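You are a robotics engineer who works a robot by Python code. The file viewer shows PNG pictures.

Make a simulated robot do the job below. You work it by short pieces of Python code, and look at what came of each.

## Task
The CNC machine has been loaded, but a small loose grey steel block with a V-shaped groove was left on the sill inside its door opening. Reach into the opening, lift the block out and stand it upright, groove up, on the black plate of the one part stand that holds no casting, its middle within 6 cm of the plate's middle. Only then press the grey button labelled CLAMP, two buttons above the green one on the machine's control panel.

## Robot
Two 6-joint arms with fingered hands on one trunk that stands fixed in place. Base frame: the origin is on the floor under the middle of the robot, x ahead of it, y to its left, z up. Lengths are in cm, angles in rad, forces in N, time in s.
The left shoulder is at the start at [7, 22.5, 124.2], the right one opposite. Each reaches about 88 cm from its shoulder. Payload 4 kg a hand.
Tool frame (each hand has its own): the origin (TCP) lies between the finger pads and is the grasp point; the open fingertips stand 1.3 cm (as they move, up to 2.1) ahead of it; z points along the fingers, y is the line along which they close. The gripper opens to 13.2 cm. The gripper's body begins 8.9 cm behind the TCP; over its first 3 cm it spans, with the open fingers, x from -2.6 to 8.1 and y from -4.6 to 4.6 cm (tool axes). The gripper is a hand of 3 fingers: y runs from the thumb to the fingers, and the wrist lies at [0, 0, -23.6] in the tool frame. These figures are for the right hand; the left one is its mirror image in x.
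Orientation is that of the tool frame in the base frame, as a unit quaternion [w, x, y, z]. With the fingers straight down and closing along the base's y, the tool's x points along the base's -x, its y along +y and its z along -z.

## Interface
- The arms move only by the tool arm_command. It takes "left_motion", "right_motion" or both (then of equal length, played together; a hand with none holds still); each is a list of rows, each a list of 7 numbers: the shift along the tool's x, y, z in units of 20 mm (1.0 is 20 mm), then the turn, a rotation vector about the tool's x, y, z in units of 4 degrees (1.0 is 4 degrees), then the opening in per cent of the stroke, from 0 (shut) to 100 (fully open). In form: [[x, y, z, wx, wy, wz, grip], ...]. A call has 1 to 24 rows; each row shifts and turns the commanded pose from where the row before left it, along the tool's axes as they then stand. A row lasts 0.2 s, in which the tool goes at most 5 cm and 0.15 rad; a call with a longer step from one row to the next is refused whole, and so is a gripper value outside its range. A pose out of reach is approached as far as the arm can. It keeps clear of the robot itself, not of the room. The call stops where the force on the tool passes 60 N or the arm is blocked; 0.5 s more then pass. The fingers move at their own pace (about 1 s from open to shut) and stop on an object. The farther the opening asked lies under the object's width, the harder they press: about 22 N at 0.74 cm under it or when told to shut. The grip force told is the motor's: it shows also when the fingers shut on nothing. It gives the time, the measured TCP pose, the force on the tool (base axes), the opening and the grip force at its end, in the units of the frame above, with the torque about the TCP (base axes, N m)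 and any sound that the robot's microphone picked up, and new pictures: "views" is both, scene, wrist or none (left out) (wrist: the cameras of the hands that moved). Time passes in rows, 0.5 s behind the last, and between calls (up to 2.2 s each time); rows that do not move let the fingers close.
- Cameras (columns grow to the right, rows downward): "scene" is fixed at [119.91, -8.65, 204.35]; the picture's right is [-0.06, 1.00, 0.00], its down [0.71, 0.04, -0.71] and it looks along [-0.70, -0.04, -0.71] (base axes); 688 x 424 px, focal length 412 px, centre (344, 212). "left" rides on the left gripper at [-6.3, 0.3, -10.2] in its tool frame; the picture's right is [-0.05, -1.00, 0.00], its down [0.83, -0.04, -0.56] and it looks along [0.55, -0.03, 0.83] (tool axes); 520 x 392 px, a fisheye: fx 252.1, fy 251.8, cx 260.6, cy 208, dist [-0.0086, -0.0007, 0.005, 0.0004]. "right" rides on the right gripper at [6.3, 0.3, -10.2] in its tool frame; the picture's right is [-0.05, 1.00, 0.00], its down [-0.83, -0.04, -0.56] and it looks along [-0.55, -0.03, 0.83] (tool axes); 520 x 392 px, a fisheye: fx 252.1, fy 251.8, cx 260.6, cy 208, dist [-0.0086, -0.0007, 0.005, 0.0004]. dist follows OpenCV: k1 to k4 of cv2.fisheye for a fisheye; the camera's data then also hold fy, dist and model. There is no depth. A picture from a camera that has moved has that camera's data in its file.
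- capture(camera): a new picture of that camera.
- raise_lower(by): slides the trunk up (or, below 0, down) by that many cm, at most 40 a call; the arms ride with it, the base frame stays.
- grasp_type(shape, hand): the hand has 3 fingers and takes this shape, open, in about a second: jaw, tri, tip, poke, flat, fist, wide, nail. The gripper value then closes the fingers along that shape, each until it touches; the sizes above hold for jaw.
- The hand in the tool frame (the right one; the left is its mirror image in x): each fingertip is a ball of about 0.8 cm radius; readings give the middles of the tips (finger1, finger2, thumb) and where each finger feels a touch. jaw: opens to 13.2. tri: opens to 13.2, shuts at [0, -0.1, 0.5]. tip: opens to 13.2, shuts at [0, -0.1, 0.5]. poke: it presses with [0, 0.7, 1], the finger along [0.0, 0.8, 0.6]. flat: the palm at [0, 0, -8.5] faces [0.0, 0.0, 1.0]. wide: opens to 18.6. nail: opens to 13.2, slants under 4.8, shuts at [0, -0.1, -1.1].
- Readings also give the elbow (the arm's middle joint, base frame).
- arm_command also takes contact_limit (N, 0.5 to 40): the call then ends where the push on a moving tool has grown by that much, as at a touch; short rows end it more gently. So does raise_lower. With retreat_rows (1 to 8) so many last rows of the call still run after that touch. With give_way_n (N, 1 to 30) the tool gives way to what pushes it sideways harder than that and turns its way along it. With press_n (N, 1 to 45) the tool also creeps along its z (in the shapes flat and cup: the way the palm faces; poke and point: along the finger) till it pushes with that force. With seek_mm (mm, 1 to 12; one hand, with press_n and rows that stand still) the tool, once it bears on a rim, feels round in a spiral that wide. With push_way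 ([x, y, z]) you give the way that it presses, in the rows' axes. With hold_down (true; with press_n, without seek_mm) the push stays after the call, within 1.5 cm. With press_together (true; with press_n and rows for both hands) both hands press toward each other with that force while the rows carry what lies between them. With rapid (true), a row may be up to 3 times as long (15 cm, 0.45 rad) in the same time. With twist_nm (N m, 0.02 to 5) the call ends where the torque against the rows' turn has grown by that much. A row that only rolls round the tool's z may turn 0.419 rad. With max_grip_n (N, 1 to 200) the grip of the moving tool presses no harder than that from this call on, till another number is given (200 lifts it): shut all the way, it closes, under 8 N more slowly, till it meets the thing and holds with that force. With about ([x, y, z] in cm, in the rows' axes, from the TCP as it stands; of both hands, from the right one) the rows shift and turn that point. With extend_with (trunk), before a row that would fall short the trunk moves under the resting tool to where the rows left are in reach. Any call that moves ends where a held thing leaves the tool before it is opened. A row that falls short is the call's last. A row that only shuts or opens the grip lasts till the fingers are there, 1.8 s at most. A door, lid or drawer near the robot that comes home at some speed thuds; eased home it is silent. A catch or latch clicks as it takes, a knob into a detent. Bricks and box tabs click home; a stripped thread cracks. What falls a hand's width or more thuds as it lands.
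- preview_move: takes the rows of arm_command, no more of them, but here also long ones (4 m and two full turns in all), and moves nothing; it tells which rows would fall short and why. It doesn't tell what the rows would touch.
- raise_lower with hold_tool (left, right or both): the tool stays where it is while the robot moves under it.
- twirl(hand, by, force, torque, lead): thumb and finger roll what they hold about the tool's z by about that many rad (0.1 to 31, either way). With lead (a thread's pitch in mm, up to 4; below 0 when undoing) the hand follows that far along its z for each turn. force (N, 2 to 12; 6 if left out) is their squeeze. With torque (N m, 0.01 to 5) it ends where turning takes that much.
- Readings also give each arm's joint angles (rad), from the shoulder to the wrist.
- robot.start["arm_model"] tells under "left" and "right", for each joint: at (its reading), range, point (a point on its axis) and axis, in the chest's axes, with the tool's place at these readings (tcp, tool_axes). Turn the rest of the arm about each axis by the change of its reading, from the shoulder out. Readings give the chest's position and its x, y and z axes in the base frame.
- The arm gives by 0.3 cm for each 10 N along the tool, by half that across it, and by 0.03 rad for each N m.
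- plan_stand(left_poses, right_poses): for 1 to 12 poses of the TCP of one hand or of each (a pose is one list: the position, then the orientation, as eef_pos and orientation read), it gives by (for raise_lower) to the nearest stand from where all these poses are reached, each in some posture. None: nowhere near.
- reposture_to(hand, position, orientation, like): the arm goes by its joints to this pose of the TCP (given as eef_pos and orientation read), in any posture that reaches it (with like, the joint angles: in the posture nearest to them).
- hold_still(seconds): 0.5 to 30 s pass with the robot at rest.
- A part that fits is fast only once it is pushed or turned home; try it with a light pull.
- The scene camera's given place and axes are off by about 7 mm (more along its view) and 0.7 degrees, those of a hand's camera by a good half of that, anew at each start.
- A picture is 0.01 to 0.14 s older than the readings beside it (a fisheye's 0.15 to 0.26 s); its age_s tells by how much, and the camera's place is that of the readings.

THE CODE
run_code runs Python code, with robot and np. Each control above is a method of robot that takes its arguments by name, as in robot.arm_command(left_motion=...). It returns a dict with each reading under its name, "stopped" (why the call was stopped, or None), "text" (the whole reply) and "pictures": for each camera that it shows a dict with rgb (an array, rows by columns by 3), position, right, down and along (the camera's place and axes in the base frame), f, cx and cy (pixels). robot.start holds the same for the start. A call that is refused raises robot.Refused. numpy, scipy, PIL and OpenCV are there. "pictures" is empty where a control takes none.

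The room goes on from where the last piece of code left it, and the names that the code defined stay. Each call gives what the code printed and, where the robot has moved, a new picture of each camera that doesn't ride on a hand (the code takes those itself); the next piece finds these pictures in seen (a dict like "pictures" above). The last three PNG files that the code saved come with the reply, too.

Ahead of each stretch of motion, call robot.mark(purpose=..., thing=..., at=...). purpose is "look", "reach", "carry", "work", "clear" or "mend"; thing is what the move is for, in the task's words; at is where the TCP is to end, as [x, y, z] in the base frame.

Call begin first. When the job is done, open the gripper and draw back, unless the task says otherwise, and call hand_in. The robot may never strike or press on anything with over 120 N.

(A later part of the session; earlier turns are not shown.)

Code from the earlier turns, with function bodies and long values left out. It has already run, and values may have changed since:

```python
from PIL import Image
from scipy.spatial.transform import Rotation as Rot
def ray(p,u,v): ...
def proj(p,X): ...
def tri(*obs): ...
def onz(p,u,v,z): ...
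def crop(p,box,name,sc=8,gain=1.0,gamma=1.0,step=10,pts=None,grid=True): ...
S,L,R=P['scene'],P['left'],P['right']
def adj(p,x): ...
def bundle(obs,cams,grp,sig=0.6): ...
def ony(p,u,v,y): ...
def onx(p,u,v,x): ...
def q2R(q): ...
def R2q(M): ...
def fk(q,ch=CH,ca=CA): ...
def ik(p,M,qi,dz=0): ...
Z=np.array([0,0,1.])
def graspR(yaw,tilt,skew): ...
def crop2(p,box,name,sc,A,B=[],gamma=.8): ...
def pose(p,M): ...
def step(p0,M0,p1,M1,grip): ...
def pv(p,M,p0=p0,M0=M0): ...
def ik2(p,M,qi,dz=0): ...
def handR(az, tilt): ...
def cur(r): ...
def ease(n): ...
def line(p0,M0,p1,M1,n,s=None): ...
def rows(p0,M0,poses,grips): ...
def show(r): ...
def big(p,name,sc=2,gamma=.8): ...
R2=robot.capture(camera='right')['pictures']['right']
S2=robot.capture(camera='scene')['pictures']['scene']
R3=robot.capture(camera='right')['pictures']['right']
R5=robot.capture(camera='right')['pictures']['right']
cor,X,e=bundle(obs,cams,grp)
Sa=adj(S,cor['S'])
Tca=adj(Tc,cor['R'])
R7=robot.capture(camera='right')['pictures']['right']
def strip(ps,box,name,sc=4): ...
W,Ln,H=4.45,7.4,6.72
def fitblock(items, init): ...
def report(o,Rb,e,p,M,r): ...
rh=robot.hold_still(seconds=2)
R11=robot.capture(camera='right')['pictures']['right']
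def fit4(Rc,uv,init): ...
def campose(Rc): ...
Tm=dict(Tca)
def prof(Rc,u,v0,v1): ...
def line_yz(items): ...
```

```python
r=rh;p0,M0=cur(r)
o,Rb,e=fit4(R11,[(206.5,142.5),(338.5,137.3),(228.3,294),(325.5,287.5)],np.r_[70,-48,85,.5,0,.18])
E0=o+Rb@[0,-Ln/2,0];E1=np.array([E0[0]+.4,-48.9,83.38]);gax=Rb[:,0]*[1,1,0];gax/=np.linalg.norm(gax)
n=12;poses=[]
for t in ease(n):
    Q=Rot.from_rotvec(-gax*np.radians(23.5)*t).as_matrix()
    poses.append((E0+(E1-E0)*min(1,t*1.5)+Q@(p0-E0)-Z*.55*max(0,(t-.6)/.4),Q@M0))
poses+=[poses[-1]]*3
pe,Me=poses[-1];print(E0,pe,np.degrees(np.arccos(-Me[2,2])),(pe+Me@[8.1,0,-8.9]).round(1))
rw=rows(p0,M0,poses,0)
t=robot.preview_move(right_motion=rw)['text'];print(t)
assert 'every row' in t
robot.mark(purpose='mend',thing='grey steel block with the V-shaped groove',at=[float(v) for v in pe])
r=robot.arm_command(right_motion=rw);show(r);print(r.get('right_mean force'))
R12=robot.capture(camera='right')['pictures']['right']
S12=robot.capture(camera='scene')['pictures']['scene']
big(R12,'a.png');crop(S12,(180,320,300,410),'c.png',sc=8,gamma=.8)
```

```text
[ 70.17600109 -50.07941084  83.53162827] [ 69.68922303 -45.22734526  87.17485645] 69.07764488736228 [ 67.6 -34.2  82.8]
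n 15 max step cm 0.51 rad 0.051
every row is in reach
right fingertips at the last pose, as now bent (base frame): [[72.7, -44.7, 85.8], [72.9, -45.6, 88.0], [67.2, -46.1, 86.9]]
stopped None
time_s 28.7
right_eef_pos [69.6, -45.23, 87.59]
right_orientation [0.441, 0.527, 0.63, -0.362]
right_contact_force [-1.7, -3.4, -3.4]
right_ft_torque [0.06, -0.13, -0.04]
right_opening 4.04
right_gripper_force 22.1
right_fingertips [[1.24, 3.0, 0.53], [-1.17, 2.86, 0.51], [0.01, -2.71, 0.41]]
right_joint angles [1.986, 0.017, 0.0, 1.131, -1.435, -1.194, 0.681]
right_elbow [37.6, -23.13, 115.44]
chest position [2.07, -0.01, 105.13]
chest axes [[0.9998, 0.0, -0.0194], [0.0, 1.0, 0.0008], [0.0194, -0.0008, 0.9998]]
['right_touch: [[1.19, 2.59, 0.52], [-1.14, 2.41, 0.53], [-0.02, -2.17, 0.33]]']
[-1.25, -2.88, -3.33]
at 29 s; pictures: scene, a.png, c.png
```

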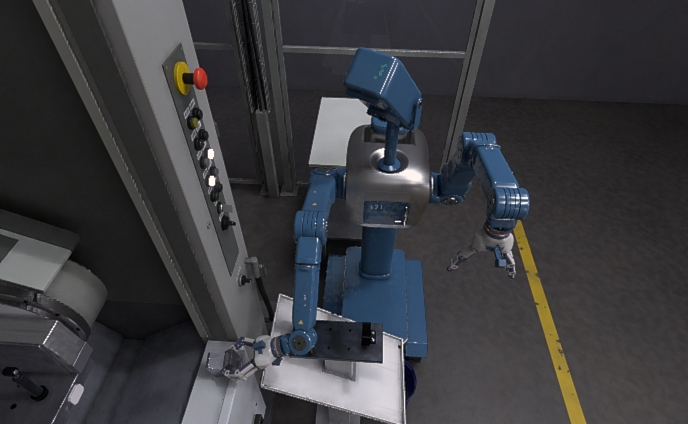

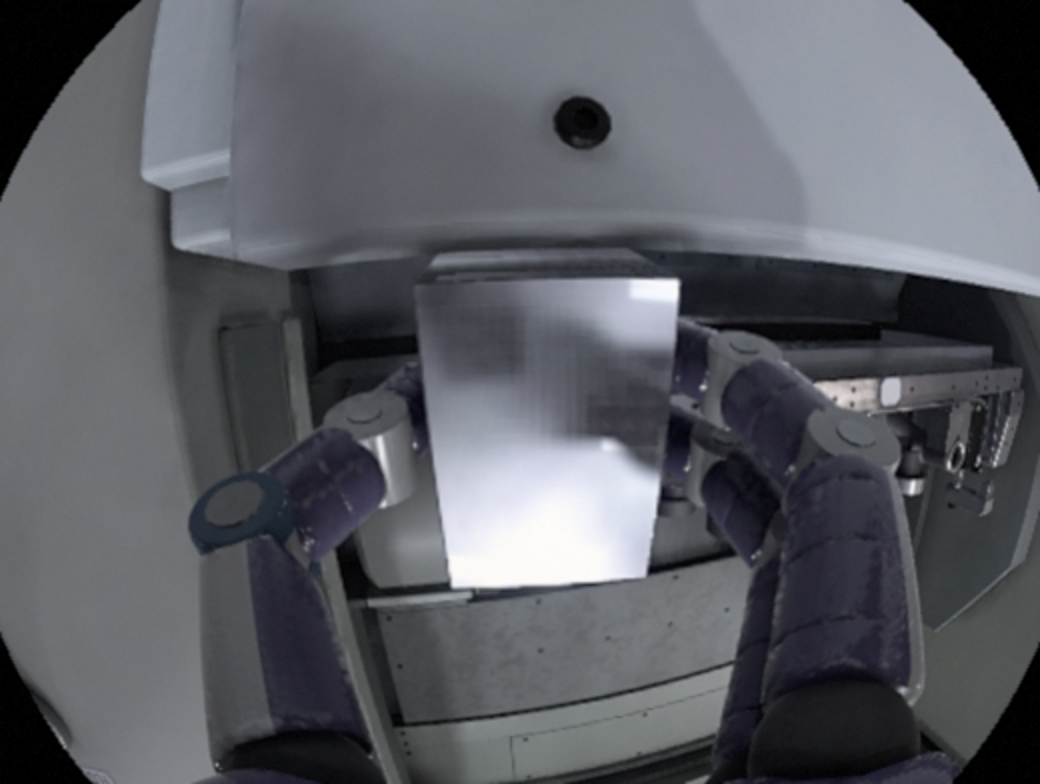

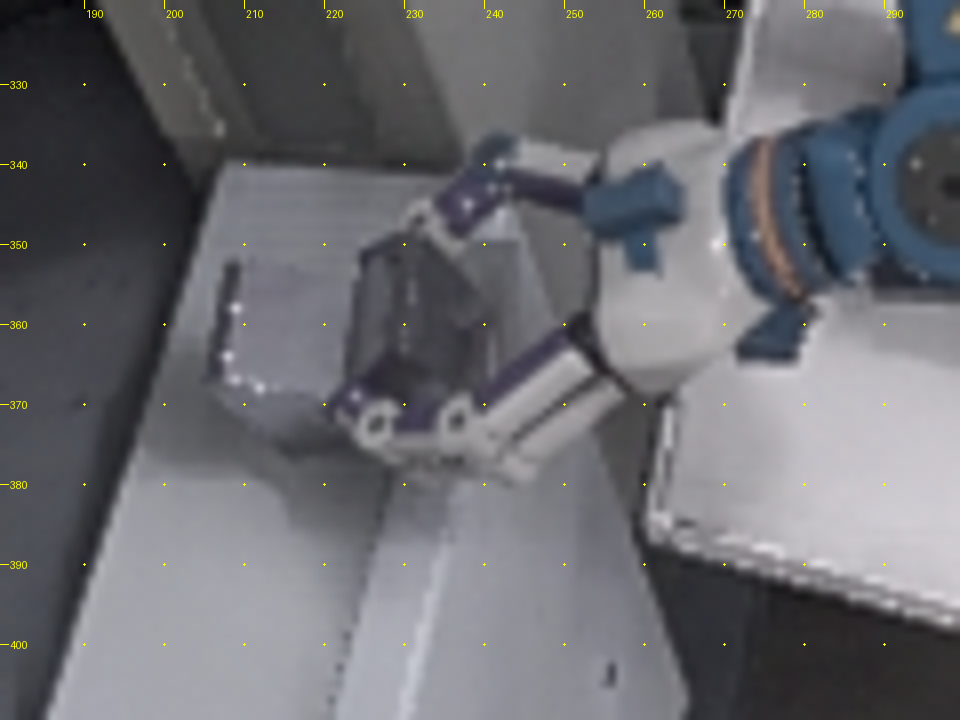

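```python
crop(R12,(195,110,355,305),'a.png',sc=6,gamma=.8)
o,Rb,e=fit4(R12,[(207.5,142),(339,139.5),(225.5,293.5),(323.5,288)],np.r_[70,-45,84,.2,0,.18]);report(o,Rb,e,*cur(r),r)
print([proj(Sa,o+Rb@np.array(b)).round(1) for b in [(-W/2,-Ln/2,H),(W/2,-Ln/2,H),(W/2,-Ln/2,0),(W/2,Ln/2,0)]])
```

```text
base centre [ 69.86 -45.49  84.21] up [ 0.012 -0.207  0.978] tilt 12.0 err 0.6
lowest corners [array([ 67.08, -42.26,  84.92]), array([ 71.48, -41.57,  85.02]), array([ 68.25, -49.41,  83.4 ]), array([ 72.64, -48.71,  83.49])]
tips in block [array([2.84, 0.72, 1.9 ]), array([2.74, 0.38, 4.28]), array([-2.85,  0.52,  3.23])]
[array([207.8, 352.6]), array([205.5, 367.5]), array([215.5, 377.1]), array([239.6, 372.7])]
at 29 s; pictures: a.png
```

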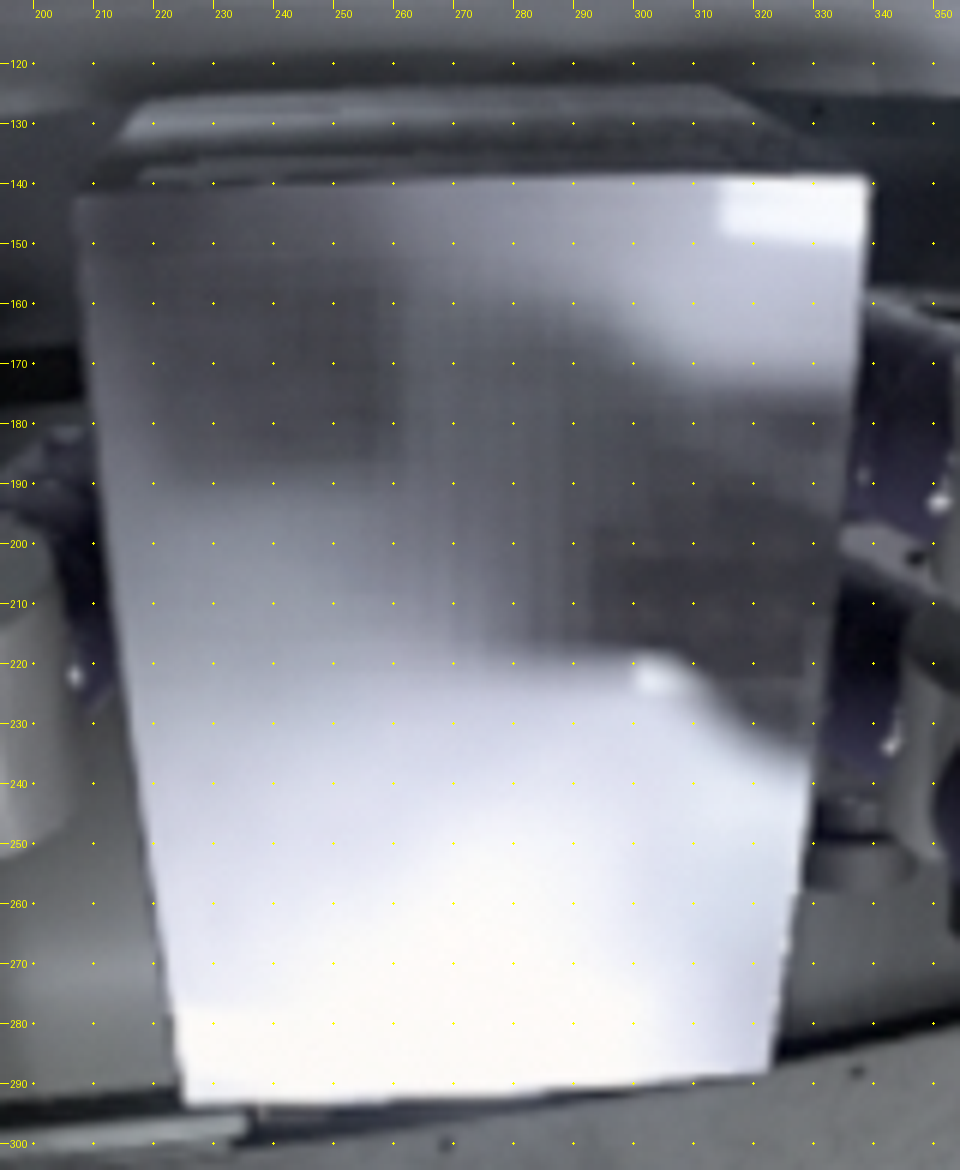

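```python
def deep(o,Rb,zn,h=3.2):
    M=np.stack([-Rb[:,2],Rb[:,0],-Rb[:,1]],1)
    return o+Rb@[0,Ln/2+zn,h],M
p0,M0=cur(r)
pd,Md=deep(o,Rb,-8.35);p1,M1=deep(o,Rb,-6.9)
print(pd,p1,np.linalg.det(Md),[(pd+Md@k).round(1) for k in ([8.1,1.5,-8.9],[8.1,-1.5,-8.9],[3.5,-1.5,-8.9],[0,-7.1,-5],[0,0,-23.6])])
poses=[(p0,M0)]+line(p0,M0,p1,M1,8)
rw=rows(p0,M0,poses,50)
t=robot.preview_move(right_motion=rw+[step(p1,M1,pd,Md,50)])['text'];print(t)
assert 'every row' in t
robot.mark(purpose='mend',thing='grey steel block with the V-shaped groove',at=[float(v) for v in pd])
r=robot.arm_command(right_motion=rw);show(r)
R13=robot.capture(camera='right')['pictures']['right']
S13=robot.capture(camera='scene')['pictures']['scene']
big(R13,'a.png');crop(S13,(180,320,300,410),'c.png',sc=8,gamma=.8)
```

```text
[ 70.63373324 -50.64045889  86.37877787] [ 70.40540646 -49.24014227  86.67791032] 0.9999999999999998 [array([ 70.6, -40.1,  80.3]), array([ 67.7, -40.6,  80.3]), array([ 67.7, -41.6,  84.8]), array([ 62.8, -46.9,  87.3]), array([ 66.9, -27.8,  91.2])]
n 9 max step cm 0.77 rad 0.028
every row is in reach
right fingertips at the last pose, as now bent (base frame): [[73.9, -50.3, 84.6], [73.8, -50.8, 87.0], [68.3, -51.4, 85.8]]
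stopped None
time_s 32.8
right_eef_pos [70.64, -49.08, 86.19]
right_orientation [0.484, 0.505, 0.59, -0.403]
right_contact_force [-1.0, 0.3, 0.1]
right_ft_torque [0.03, 0.0, 0.01]
right_opening 6.68
right_gripper_force 0.0
right_fingertips [[1.21, 4.03, 0.61], [-1.22, 4.05, 0.57], [0.01, -4.32, 0.36]]
right_joint angles [1.826, 0.073, 0.0, 0.953, -1.578, -1.269, 0.705]
right_elbow [38.81, -25.26, 110.27]
chest position [2.13, 0.02, 105.05]
chest axes [[0.9998, 0.0, -0.0193], [0.0, 1.0, 0.0], [0.0193, 0.0, 0.9998]]
[]
at 33 s; pictures: scene, a.png, c.png
```

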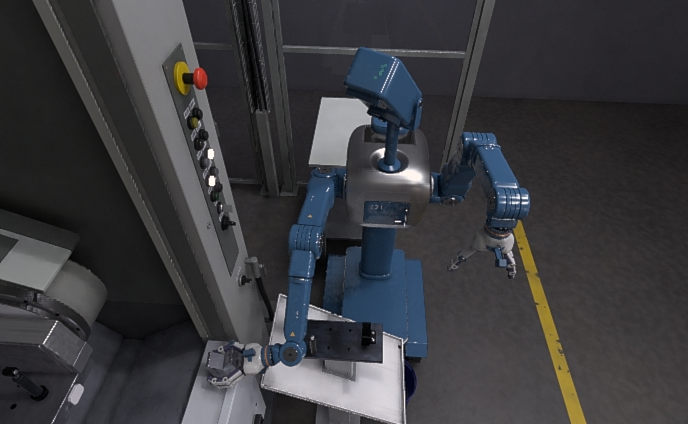

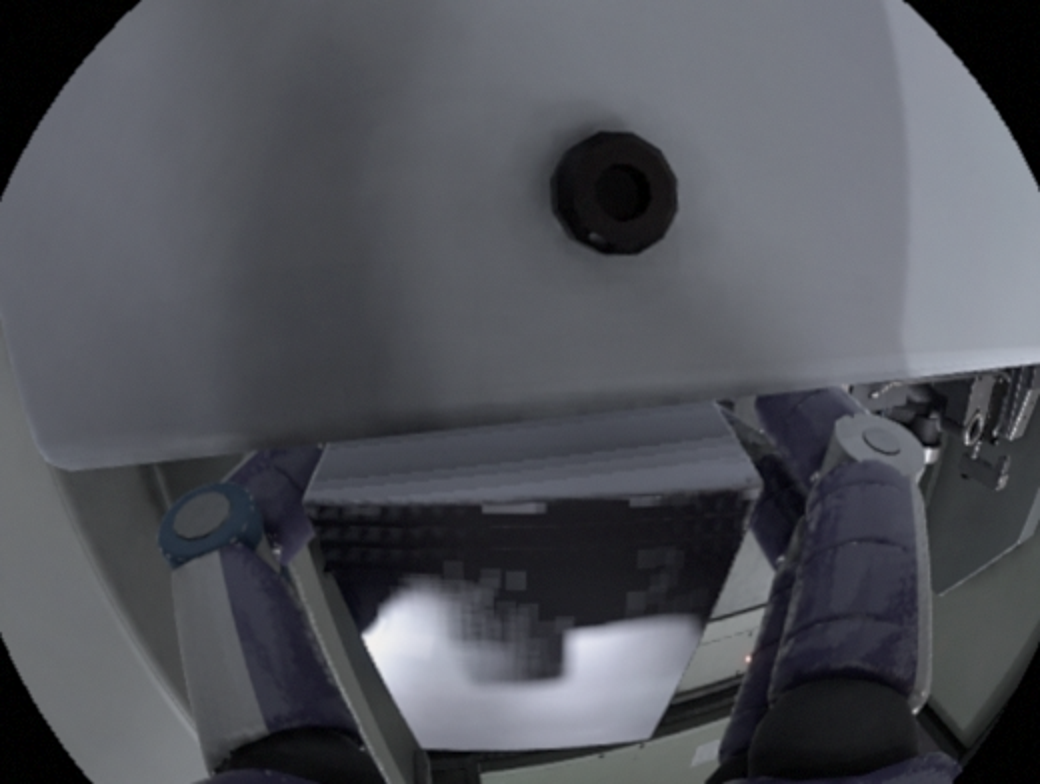

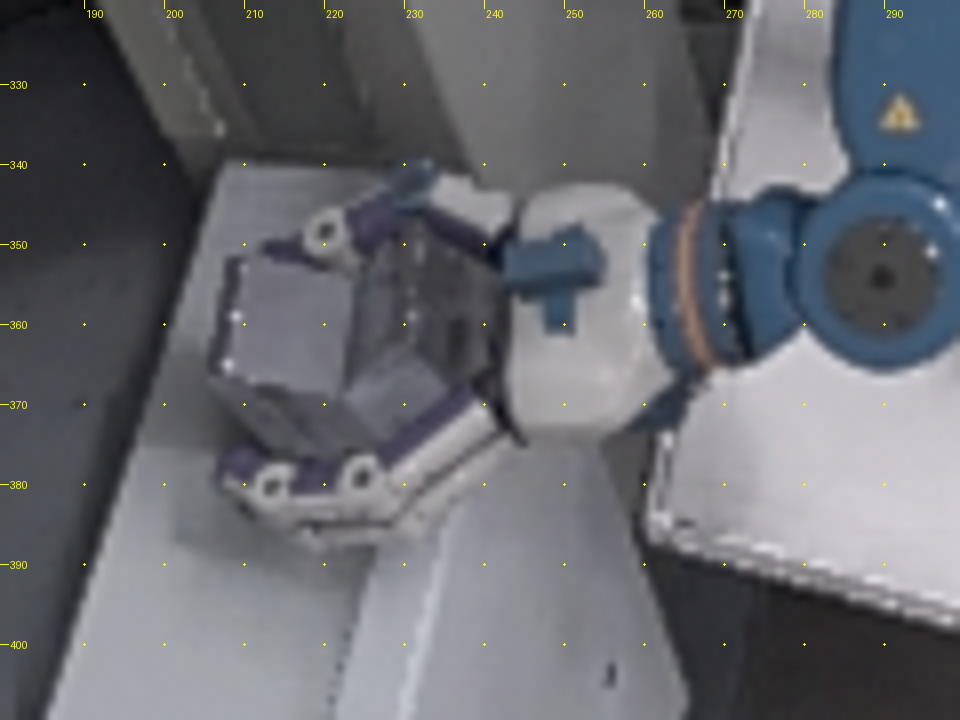

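```python
o2,Rb2,e=fit4(R13,[(151.5,249),(380.5,243.5),(211.5,374),(325,369.5)],np.r_[o,.2,0,.18]);report(o2,Rb2,e,*cur(r),r)
p0,M0=cur(r)
print('block corners in tool',[(M0.T@(o2+Rb2@np.array(b)-p0)).round(2) for b in [(-W/2,Ln/2,0),(W/2,Ln/2,0),(-W/2,Ln/2,H),(W/2,Ln/2,H),(-W/2,-Ln/2,0),(W/2,-Ln/2,0)]])
print('old fit in tool',[(M0.T@(o+Rb@np.array(b)-p0)).round(2) for b in [(-W/2,Ln/2,0),(W/2,Ln/2,0),(-W/2,Ln/2,H),(W/2,Ln/2,H),(-W/2,-Ln/2,0),(W/2,-Ln/2,0)]])
crop(R13,(135,190,400,392),'a.png',sc=5,gamma=.7)
```

```text
base centre [ 69.77 -45.6   83.88] up [ 0.005 -0.195  0.981] tilt 11.3 err 0.7
lowest corners [array([ 66.95, -42.39,  84.53]), array([ 71.34, -41.65,  84.66]), array([ 68.2 , -49.54,  83.1 ]), array([ 72.58, -48.8 ,  83.23])]
tips in block [array([ 4.36, -3.68,  1.68]), array([ 4.41, -3.67,  4.11]), array([-3.97, -3.41,  3.  ])]
block corners in tool [array([ 3.08, -2.55, -6.72]), array([ 3.02,  1.9 , -6.73]), array([-3.64, -2.65, -6.81]), array([-3.7 ,  1.8 , -6.82]), array([ 2.98, -2.53,  0.68]), array([2.92, 1.92, 0.66])]
old fit in tool [array([ 2.72, -2.4 , -6.9 ]), array([ 2.68,  2.05, -6.87]), array([-4.  , -2.46, -6.9 ]), array([-4.04,  1.99, -6.87]), array([ 2.71, -2.45,  0.5 ]), array([2.67, 2.  , 0.53])]
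at 33 s; pictures: a.png
```

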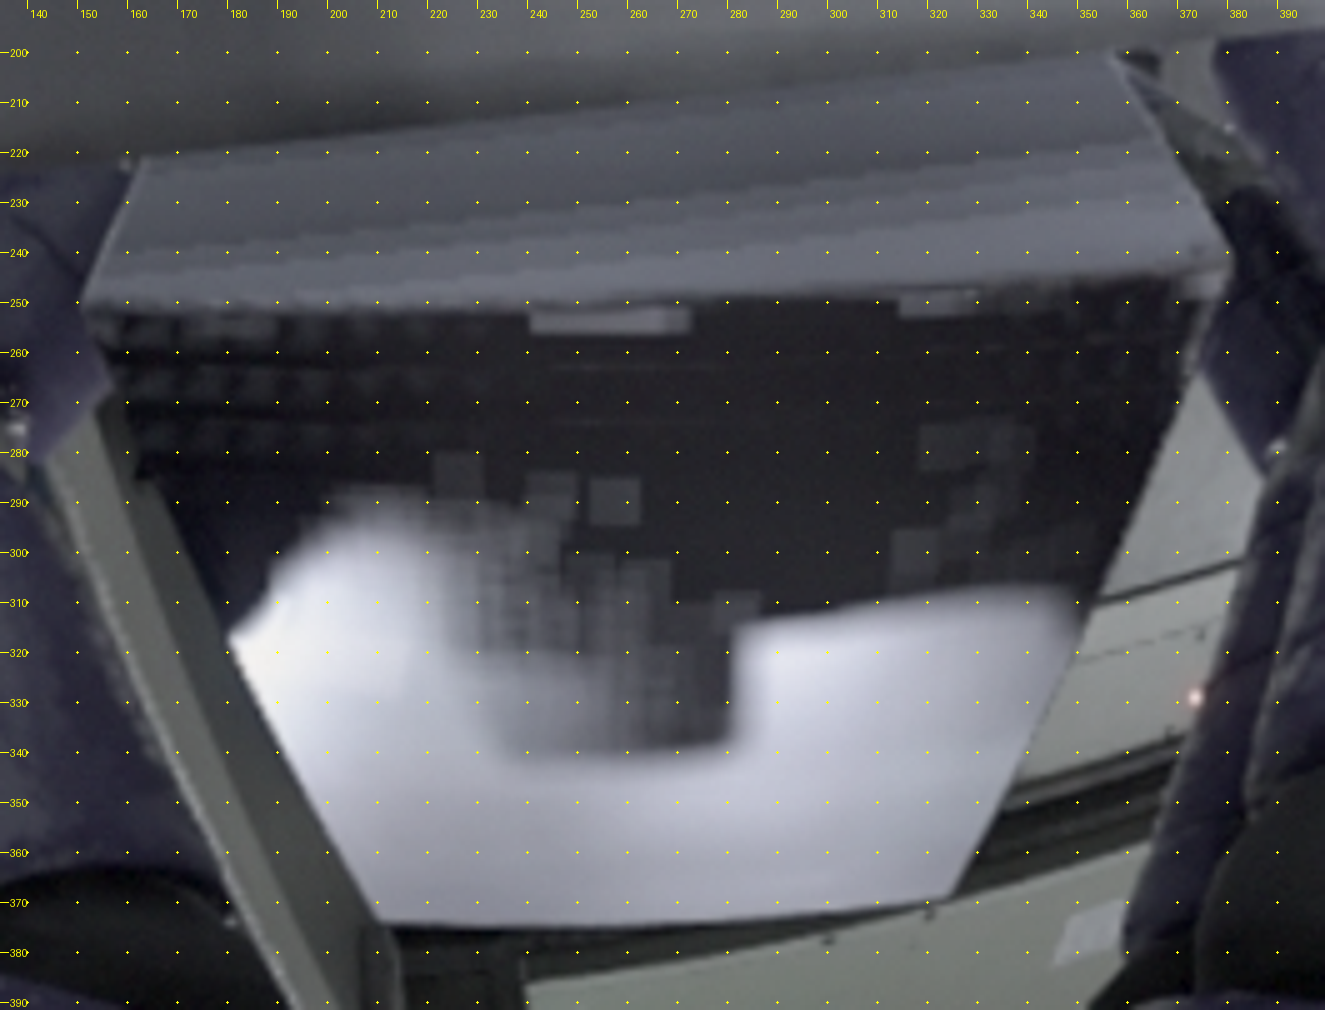

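```python
robot.mark(purpose='mend',thing='grey steel block with the V-shaped groove',at=[float(v) for v in pd])
r=robot.arm_command(right_motion=[[-.35/8,-.15/8,1.6/8,0,0,0,50]]*4,contact_limit=6);show(r)
R14=robot.capture(camera='right')['pictures']['right'];big(R14,'a.png')
if r['stopped'] is None:
    r=robot.arm_command(right_motion=[[0,0,0,0,0,0,0]]*3);show(r);print(r.get('right_mean force'))
    R15=robot.capture(camera='right')['pictures']['right'];big(R15,'b.png')
S15=robot.capture(camera='scene')['pictures']['scene'];crop(S15,(180,320,300,410),'c.png',sc=8,gamma=.8)
```

```text
stopped None
time_s 34.0
right_eef_pos [70.77, -50.69, 86.26]
right_orientation [0.484, 0.505, 0.591, -0.403]
right_contact_force [-0.8, 0.5, 0.1]
right_ft_torque [-0.08, -0.03, 0.09]
right_opening 6.68
right_gripper_force 0.0
right_fingertips [[1.21, 4.03, 0.61], [-1.22, 4.05, 0.57], [0.01, -4.32, 0.36]]
right_joint angles [1.819, 0.101, 0.0, 0.935, -1.599, -1.25, 0.695]
right_elbow [38.85, -25.79, 110.01]
chest position [2.1, 0.02, 105.05]
chest axes [[0.9998, 0.0, -0.019], [0.0, 1.0, 0.0], [0.019, 0.0, 0.9998]]
['right_touch: [-, -, [0.07, -2.24, -8.25]]']
stopped None
time_s 35.5
right_eef_pos [70.78, -50.69, 86.27]
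right_orientation [0.484, 0.505, 0.59, -0.403]
right_contact_force [-0.8, 0.6, -0.6]
right_ft_torque [-0.04, -0.03, 0.1]
right_opening 4.49
right_gripper_force 0.0
right_fingertips [[1.26, 2.05, 0.55], [-1.15, 2.07, 0.6], [0.01, -4.32, 0.36]]
right_joint angles [1.819, 0.101, 0.0, 0.935, -1.6, -1.25, 0.695]
right_elbow [38.99, -25.67, 110.16]
chest position [2.11, 0.02, 105.05]
chest axes [[0.9998, 0.0, -0.0191], [0.0, 1.0, 0.0], [0.0191, 0.0, 0.9998]]
['right_touch: [[1.23, 2.31, -8.16], -, [-0.03, -2.42, -8.3]]']
[-1.36, 0.26, 0.09]
at 36 s; pictures: scene, a.png, b.png, c.png
```

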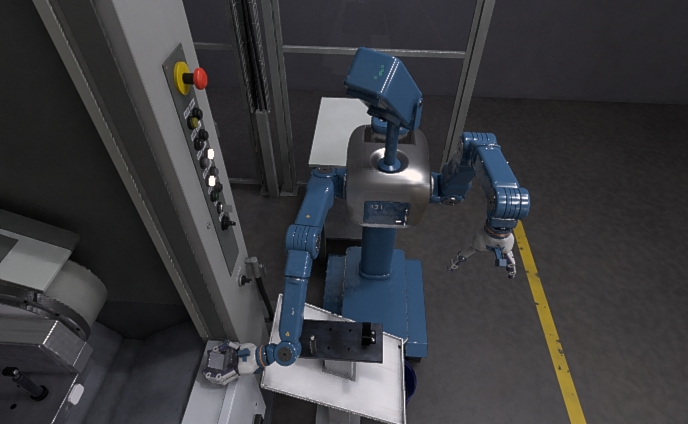

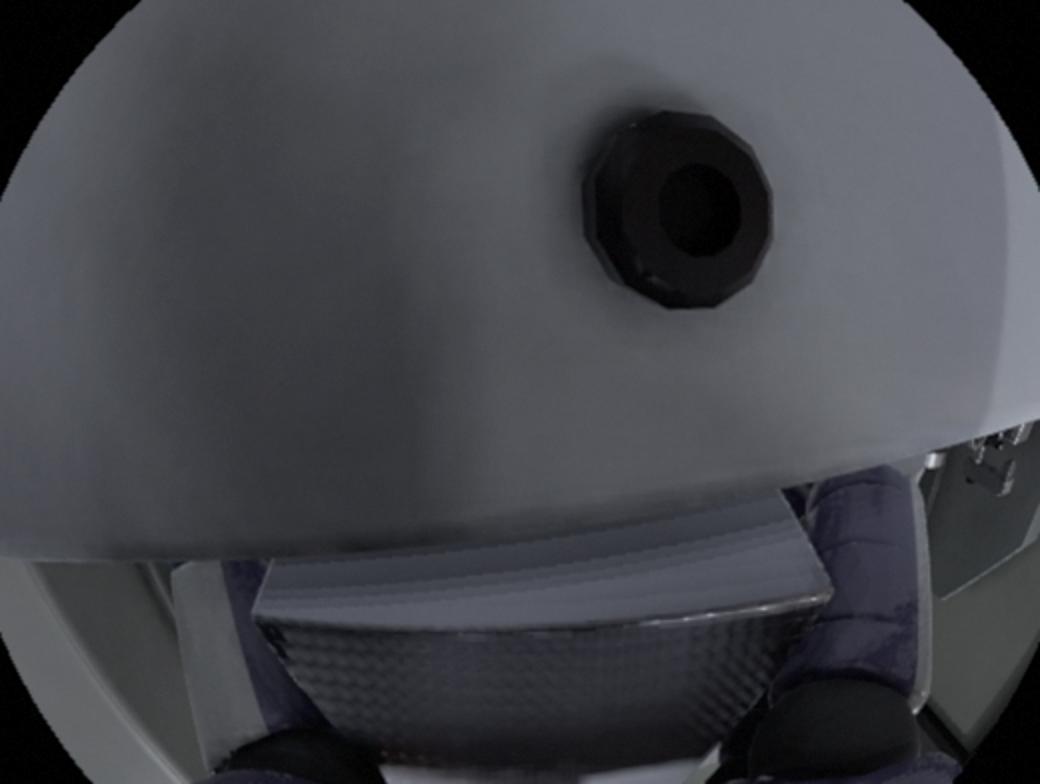

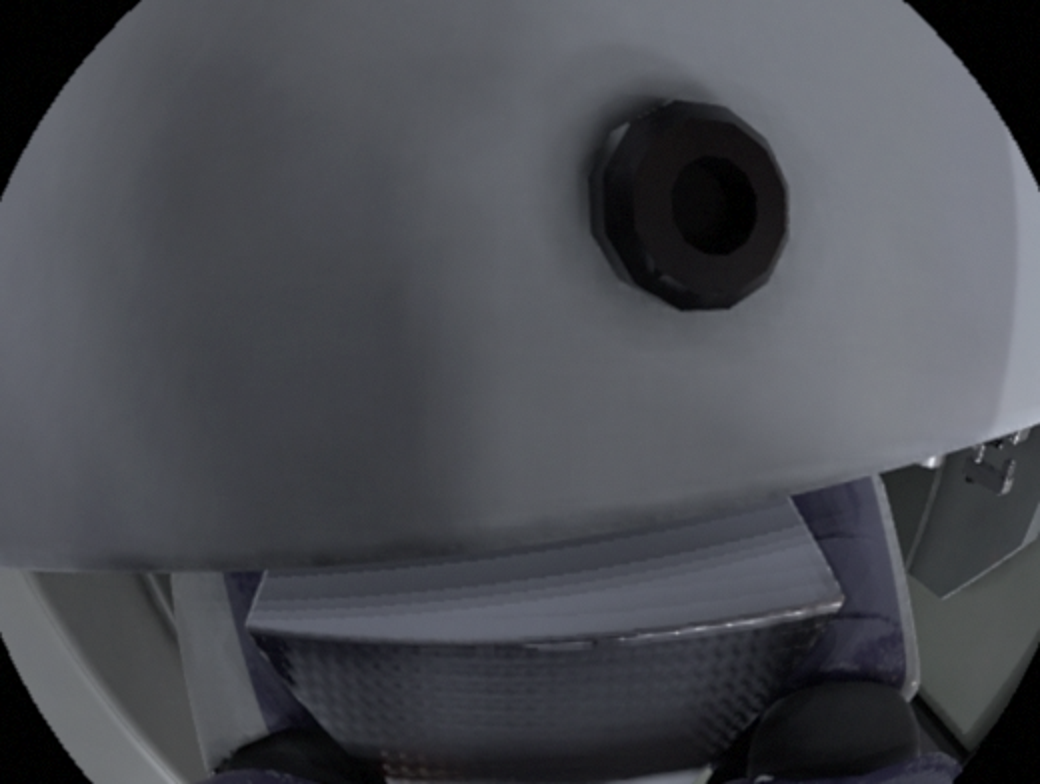

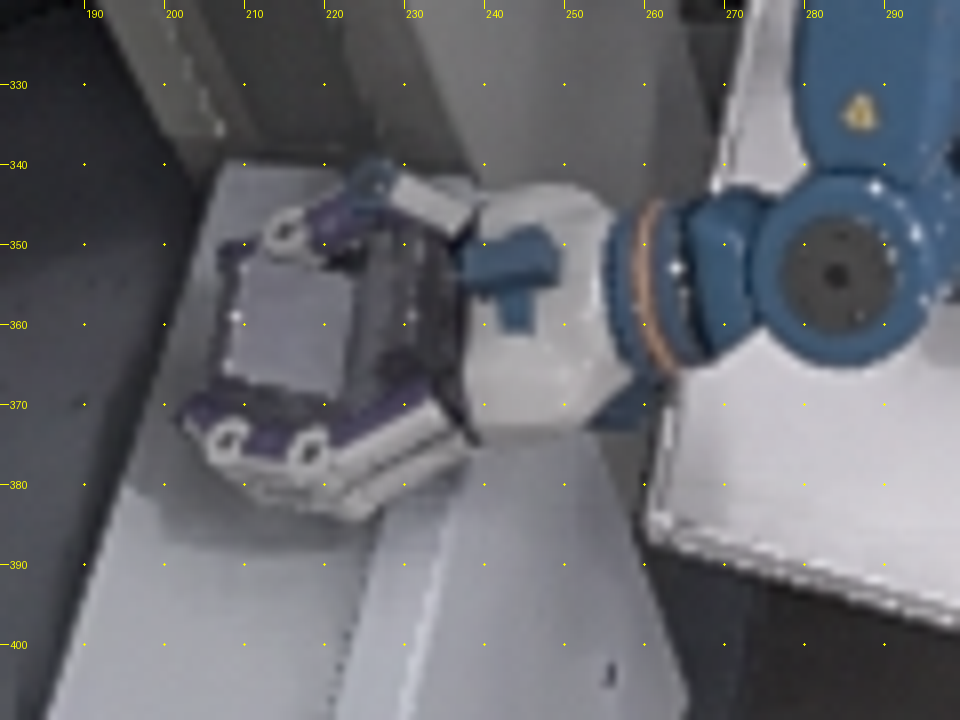

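```python
r=robot.arm_command(right_motion=[[0,0,0,0,0,0,0]]*4);show(r);print(r.get('right_mean force'))
R16=robot.capture(camera='right')['pictures']['right'];big(R16,'b.png')
S16=robot.capture(camera='scene')['pictures']['scene'];crop(S16,(190,330,270,395),'c.png',sc=12,gamma=.8)
```

```text
stopped None
time_s 36.6
right_eef_pos [70.79, -51.02, 86.08]
right_orientation [0.484, 0.505, 0.59, -0.404]
right_contact_force [2.4, -6.2, 0.0]
right_ft_torque [0.02, -0.03, -0.04]
right_opening 2.51
right_gripper_force 21.7
right_fingertips [[1.21, 0.67, 0.33], [-1.23, 0.7, 0.29], [0.05, -2.65, 0.12]]
right_joint angles [1.815, 0.106, 0.0, 0.927, -1.599, -1.248, 0.689]
right_elbow [38.9, -25.87, 110.03]
chest position [2.02, -0.18, 105.23]
chest axes [[0.9998, 0.0, -0.0196], [0.0, 1.0, 0.0011], [0.0196, -0.0011, 0.9998]]
['right_touch: [[1.18, 1.81, -1.09], [-1.08, 1.83, -1.13], [0.08, -2.84, -1.37]]']
[1.15, -3.08, 0.18]
at 37 s; pictures: scene, b.png, c.png
```

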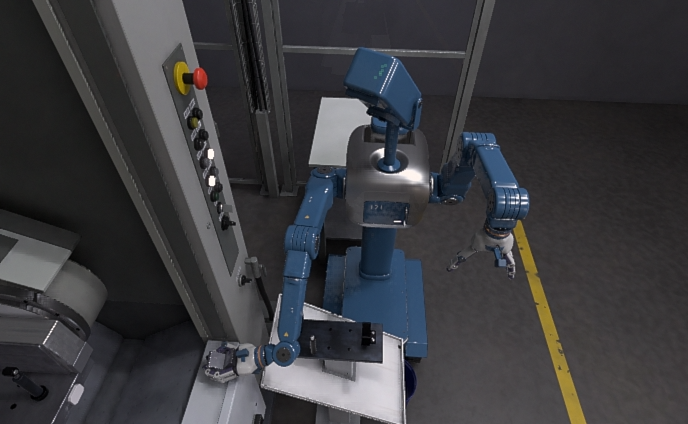

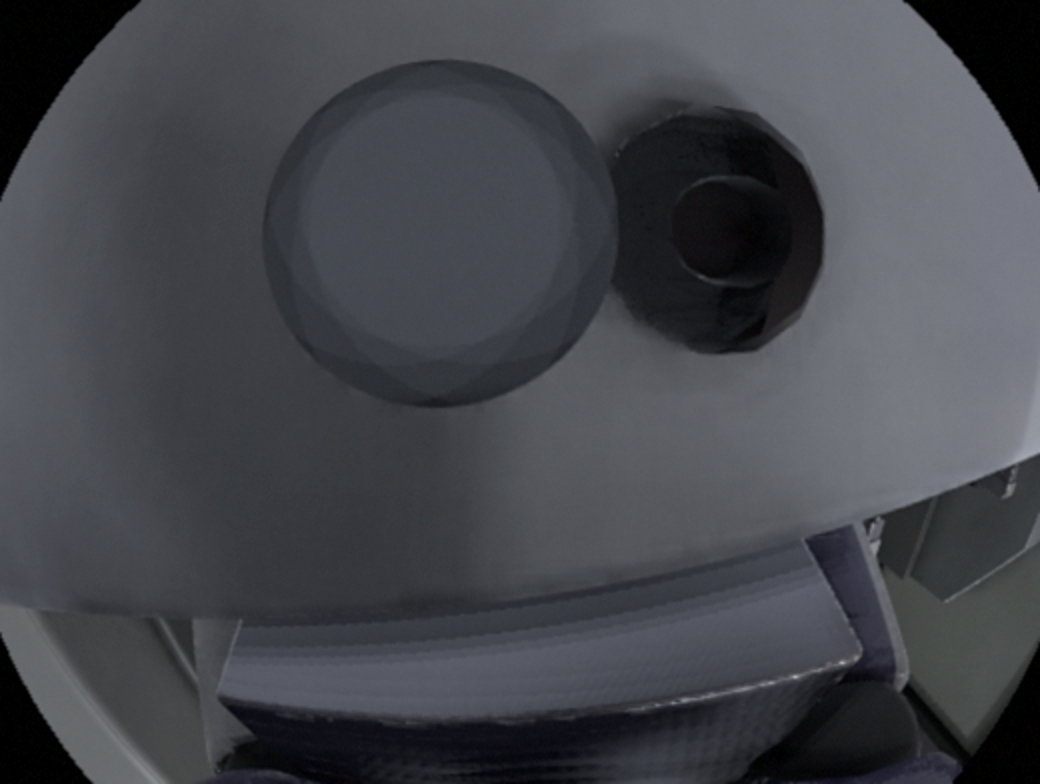

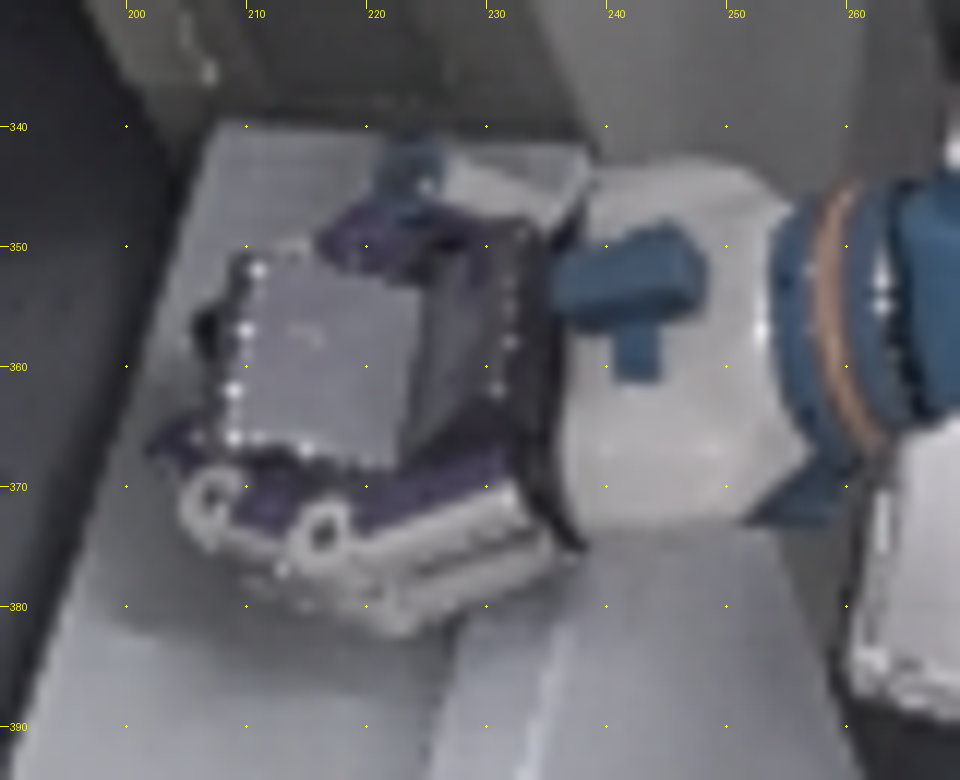

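```python
robot.mark(purpose='carry',thing='grey steel block with the V-shaped groove',at=[53,-15,74.2])
p0,M0=cur(r)
poses=line(p0,M0,p0+[-.05,.6,2.4],M0,7);poses+=[poses[-1]]*3
r=robot.arm_command(right_motion=rows(p0,M0,poses,0));show(r);print(r.get('right_mean force'))
R17=robot.capture(camera='right')['pictures']['right']
S17=robot.capture(camera='scene')['pictures']['scene'];crop(S17,(190,325,270,390),'c.png',sc=12,gamma=.8)
big(R17,'a.png')
strip([R16,R17],(90,250,460,392),'b.png',sc=2)
```

```text
n 10 max step cm 0.53 rad 0.0
stopped None
time_s 39.5
right_eef_pos [70.81, -50.23, 88.63]
right_orientation [0.484, 0.506, 0.59, -0.403]
right_contact_force [-0.1, -0.9, -13.7]
right_ft_torque [-0.73, -0.17, 0.01]
right_opening 2.4
right_gripper_force 22.0
right_fingertips [[1.24, 0.52, 0.29], [-1.19, 0.41, 0.28], [-0.05, -2.56, 0.16]]
right_joint angles [1.894, 0.093, 0.0, 1.002, -1.597, -1.26, 0.691]
right_elbow [38.51, -25.49, 112.6]
chest position [2.27, -0.08, 105.27]
chest axes [[0.9998, 0.0, -0.0211], [0.0, 1.0, 0.0012], [0.0211, -0.0012, 0.9998]]
['right_touch: [[1.2, 1.83, -1.19], [-1.03, 1.86, -1.32], [0.02, -2.82, -1.42]]']
[-0.17, -0.02, -14.88]
at 39 s; pictures: scene, c.png, a.png, b.png
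```

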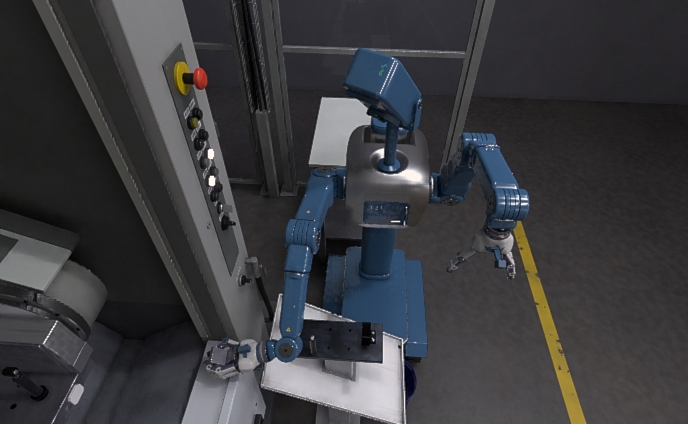

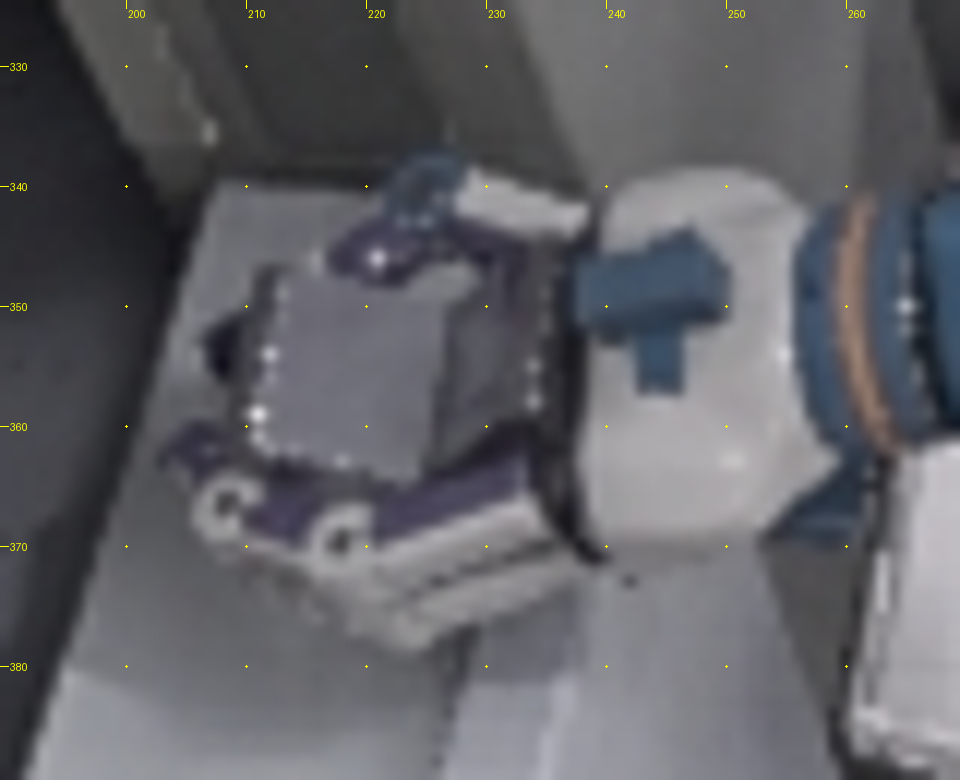

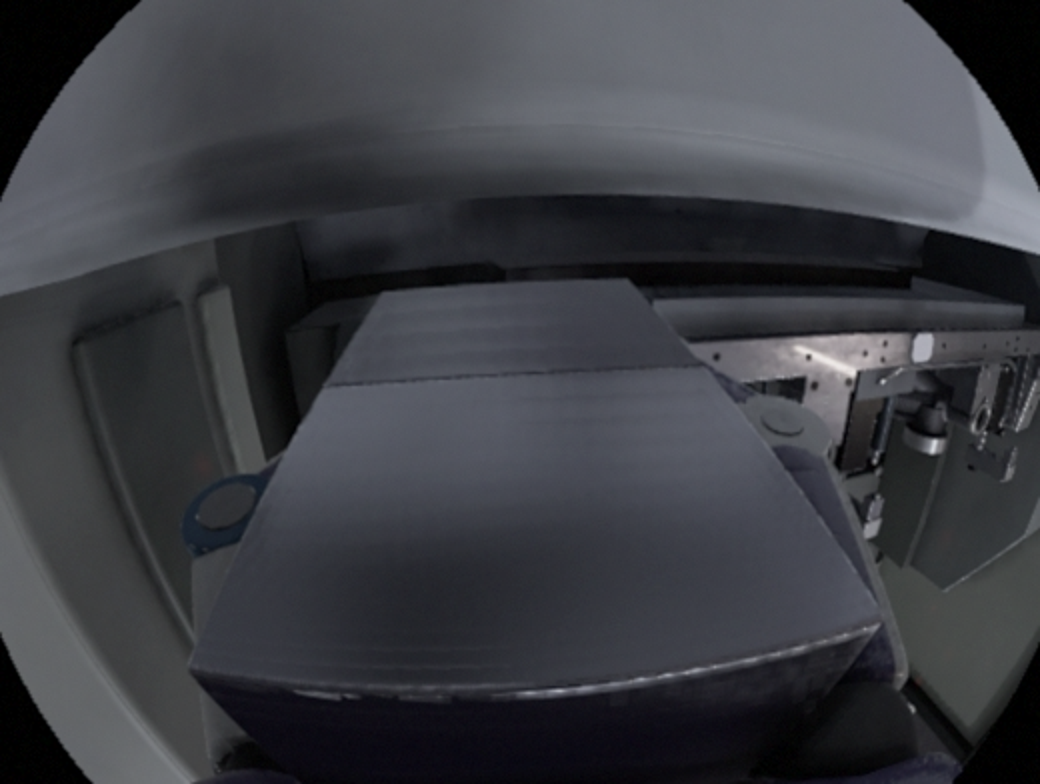

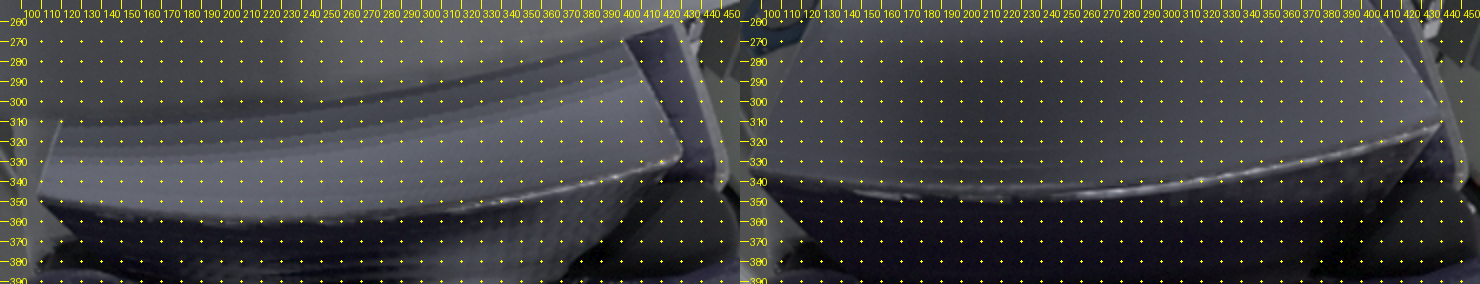

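```python
r=robot.hold_still(seconds=3);show(r);print(r.get('right_mean force'))
R18=robot.capture(camera='right')['pictures']['right']
strip([R17,R18],(80,130,460,392),'b.png',sc=2)
crop(R18,(80,125,460,392),'a.png',sc=3,gamma=.7)
d=np.abs(R17['rgb'].astype(float)-R18['rgb']).mean(2);Image.fromarray(np.clip(d*8,0,255).astype(np.uint8)).resize((1040,784)).save('c.png')
```

```text
stopped None
time_s 42.5
right_eef_pos [70.83, -50.37, 88.49]
right_orientation [0.484, 0.506, 0.59, -0.403]
right_contact_force [-0.5, 0.9, -15.0]
right_ft_torque [-0.72, -0.19, -0.02]
right_opening 2.39
right_gripper_force 22.0
right_fingertips [[1.24, 0.52, 0.29], [-1.19, 0.41, 0.28], [-0.05, -2.56, 0.16]]
right_joint angles [1.892, 0.094, 0.0, 1.002, -1.597, -1.26, 0.691]
right_elbow [38.51, -25.49, 112.6]
chest position [2.3, -0.09, 105.27]
chest axes [[0.9998, 0.0, -0.0214], [0.0, 1.0, 0.0014], [0.0214, -0.0014, 0.9998]]
['right_touch: [[1.17, 1.81, -1.23], [-1.15, 1.81, -1.35], [0.03, -2.77, -1.46]]']
[-0.11, 0.0, -14.81]
at 42 s; pictures: scene, b.png, a.png, c.png
```

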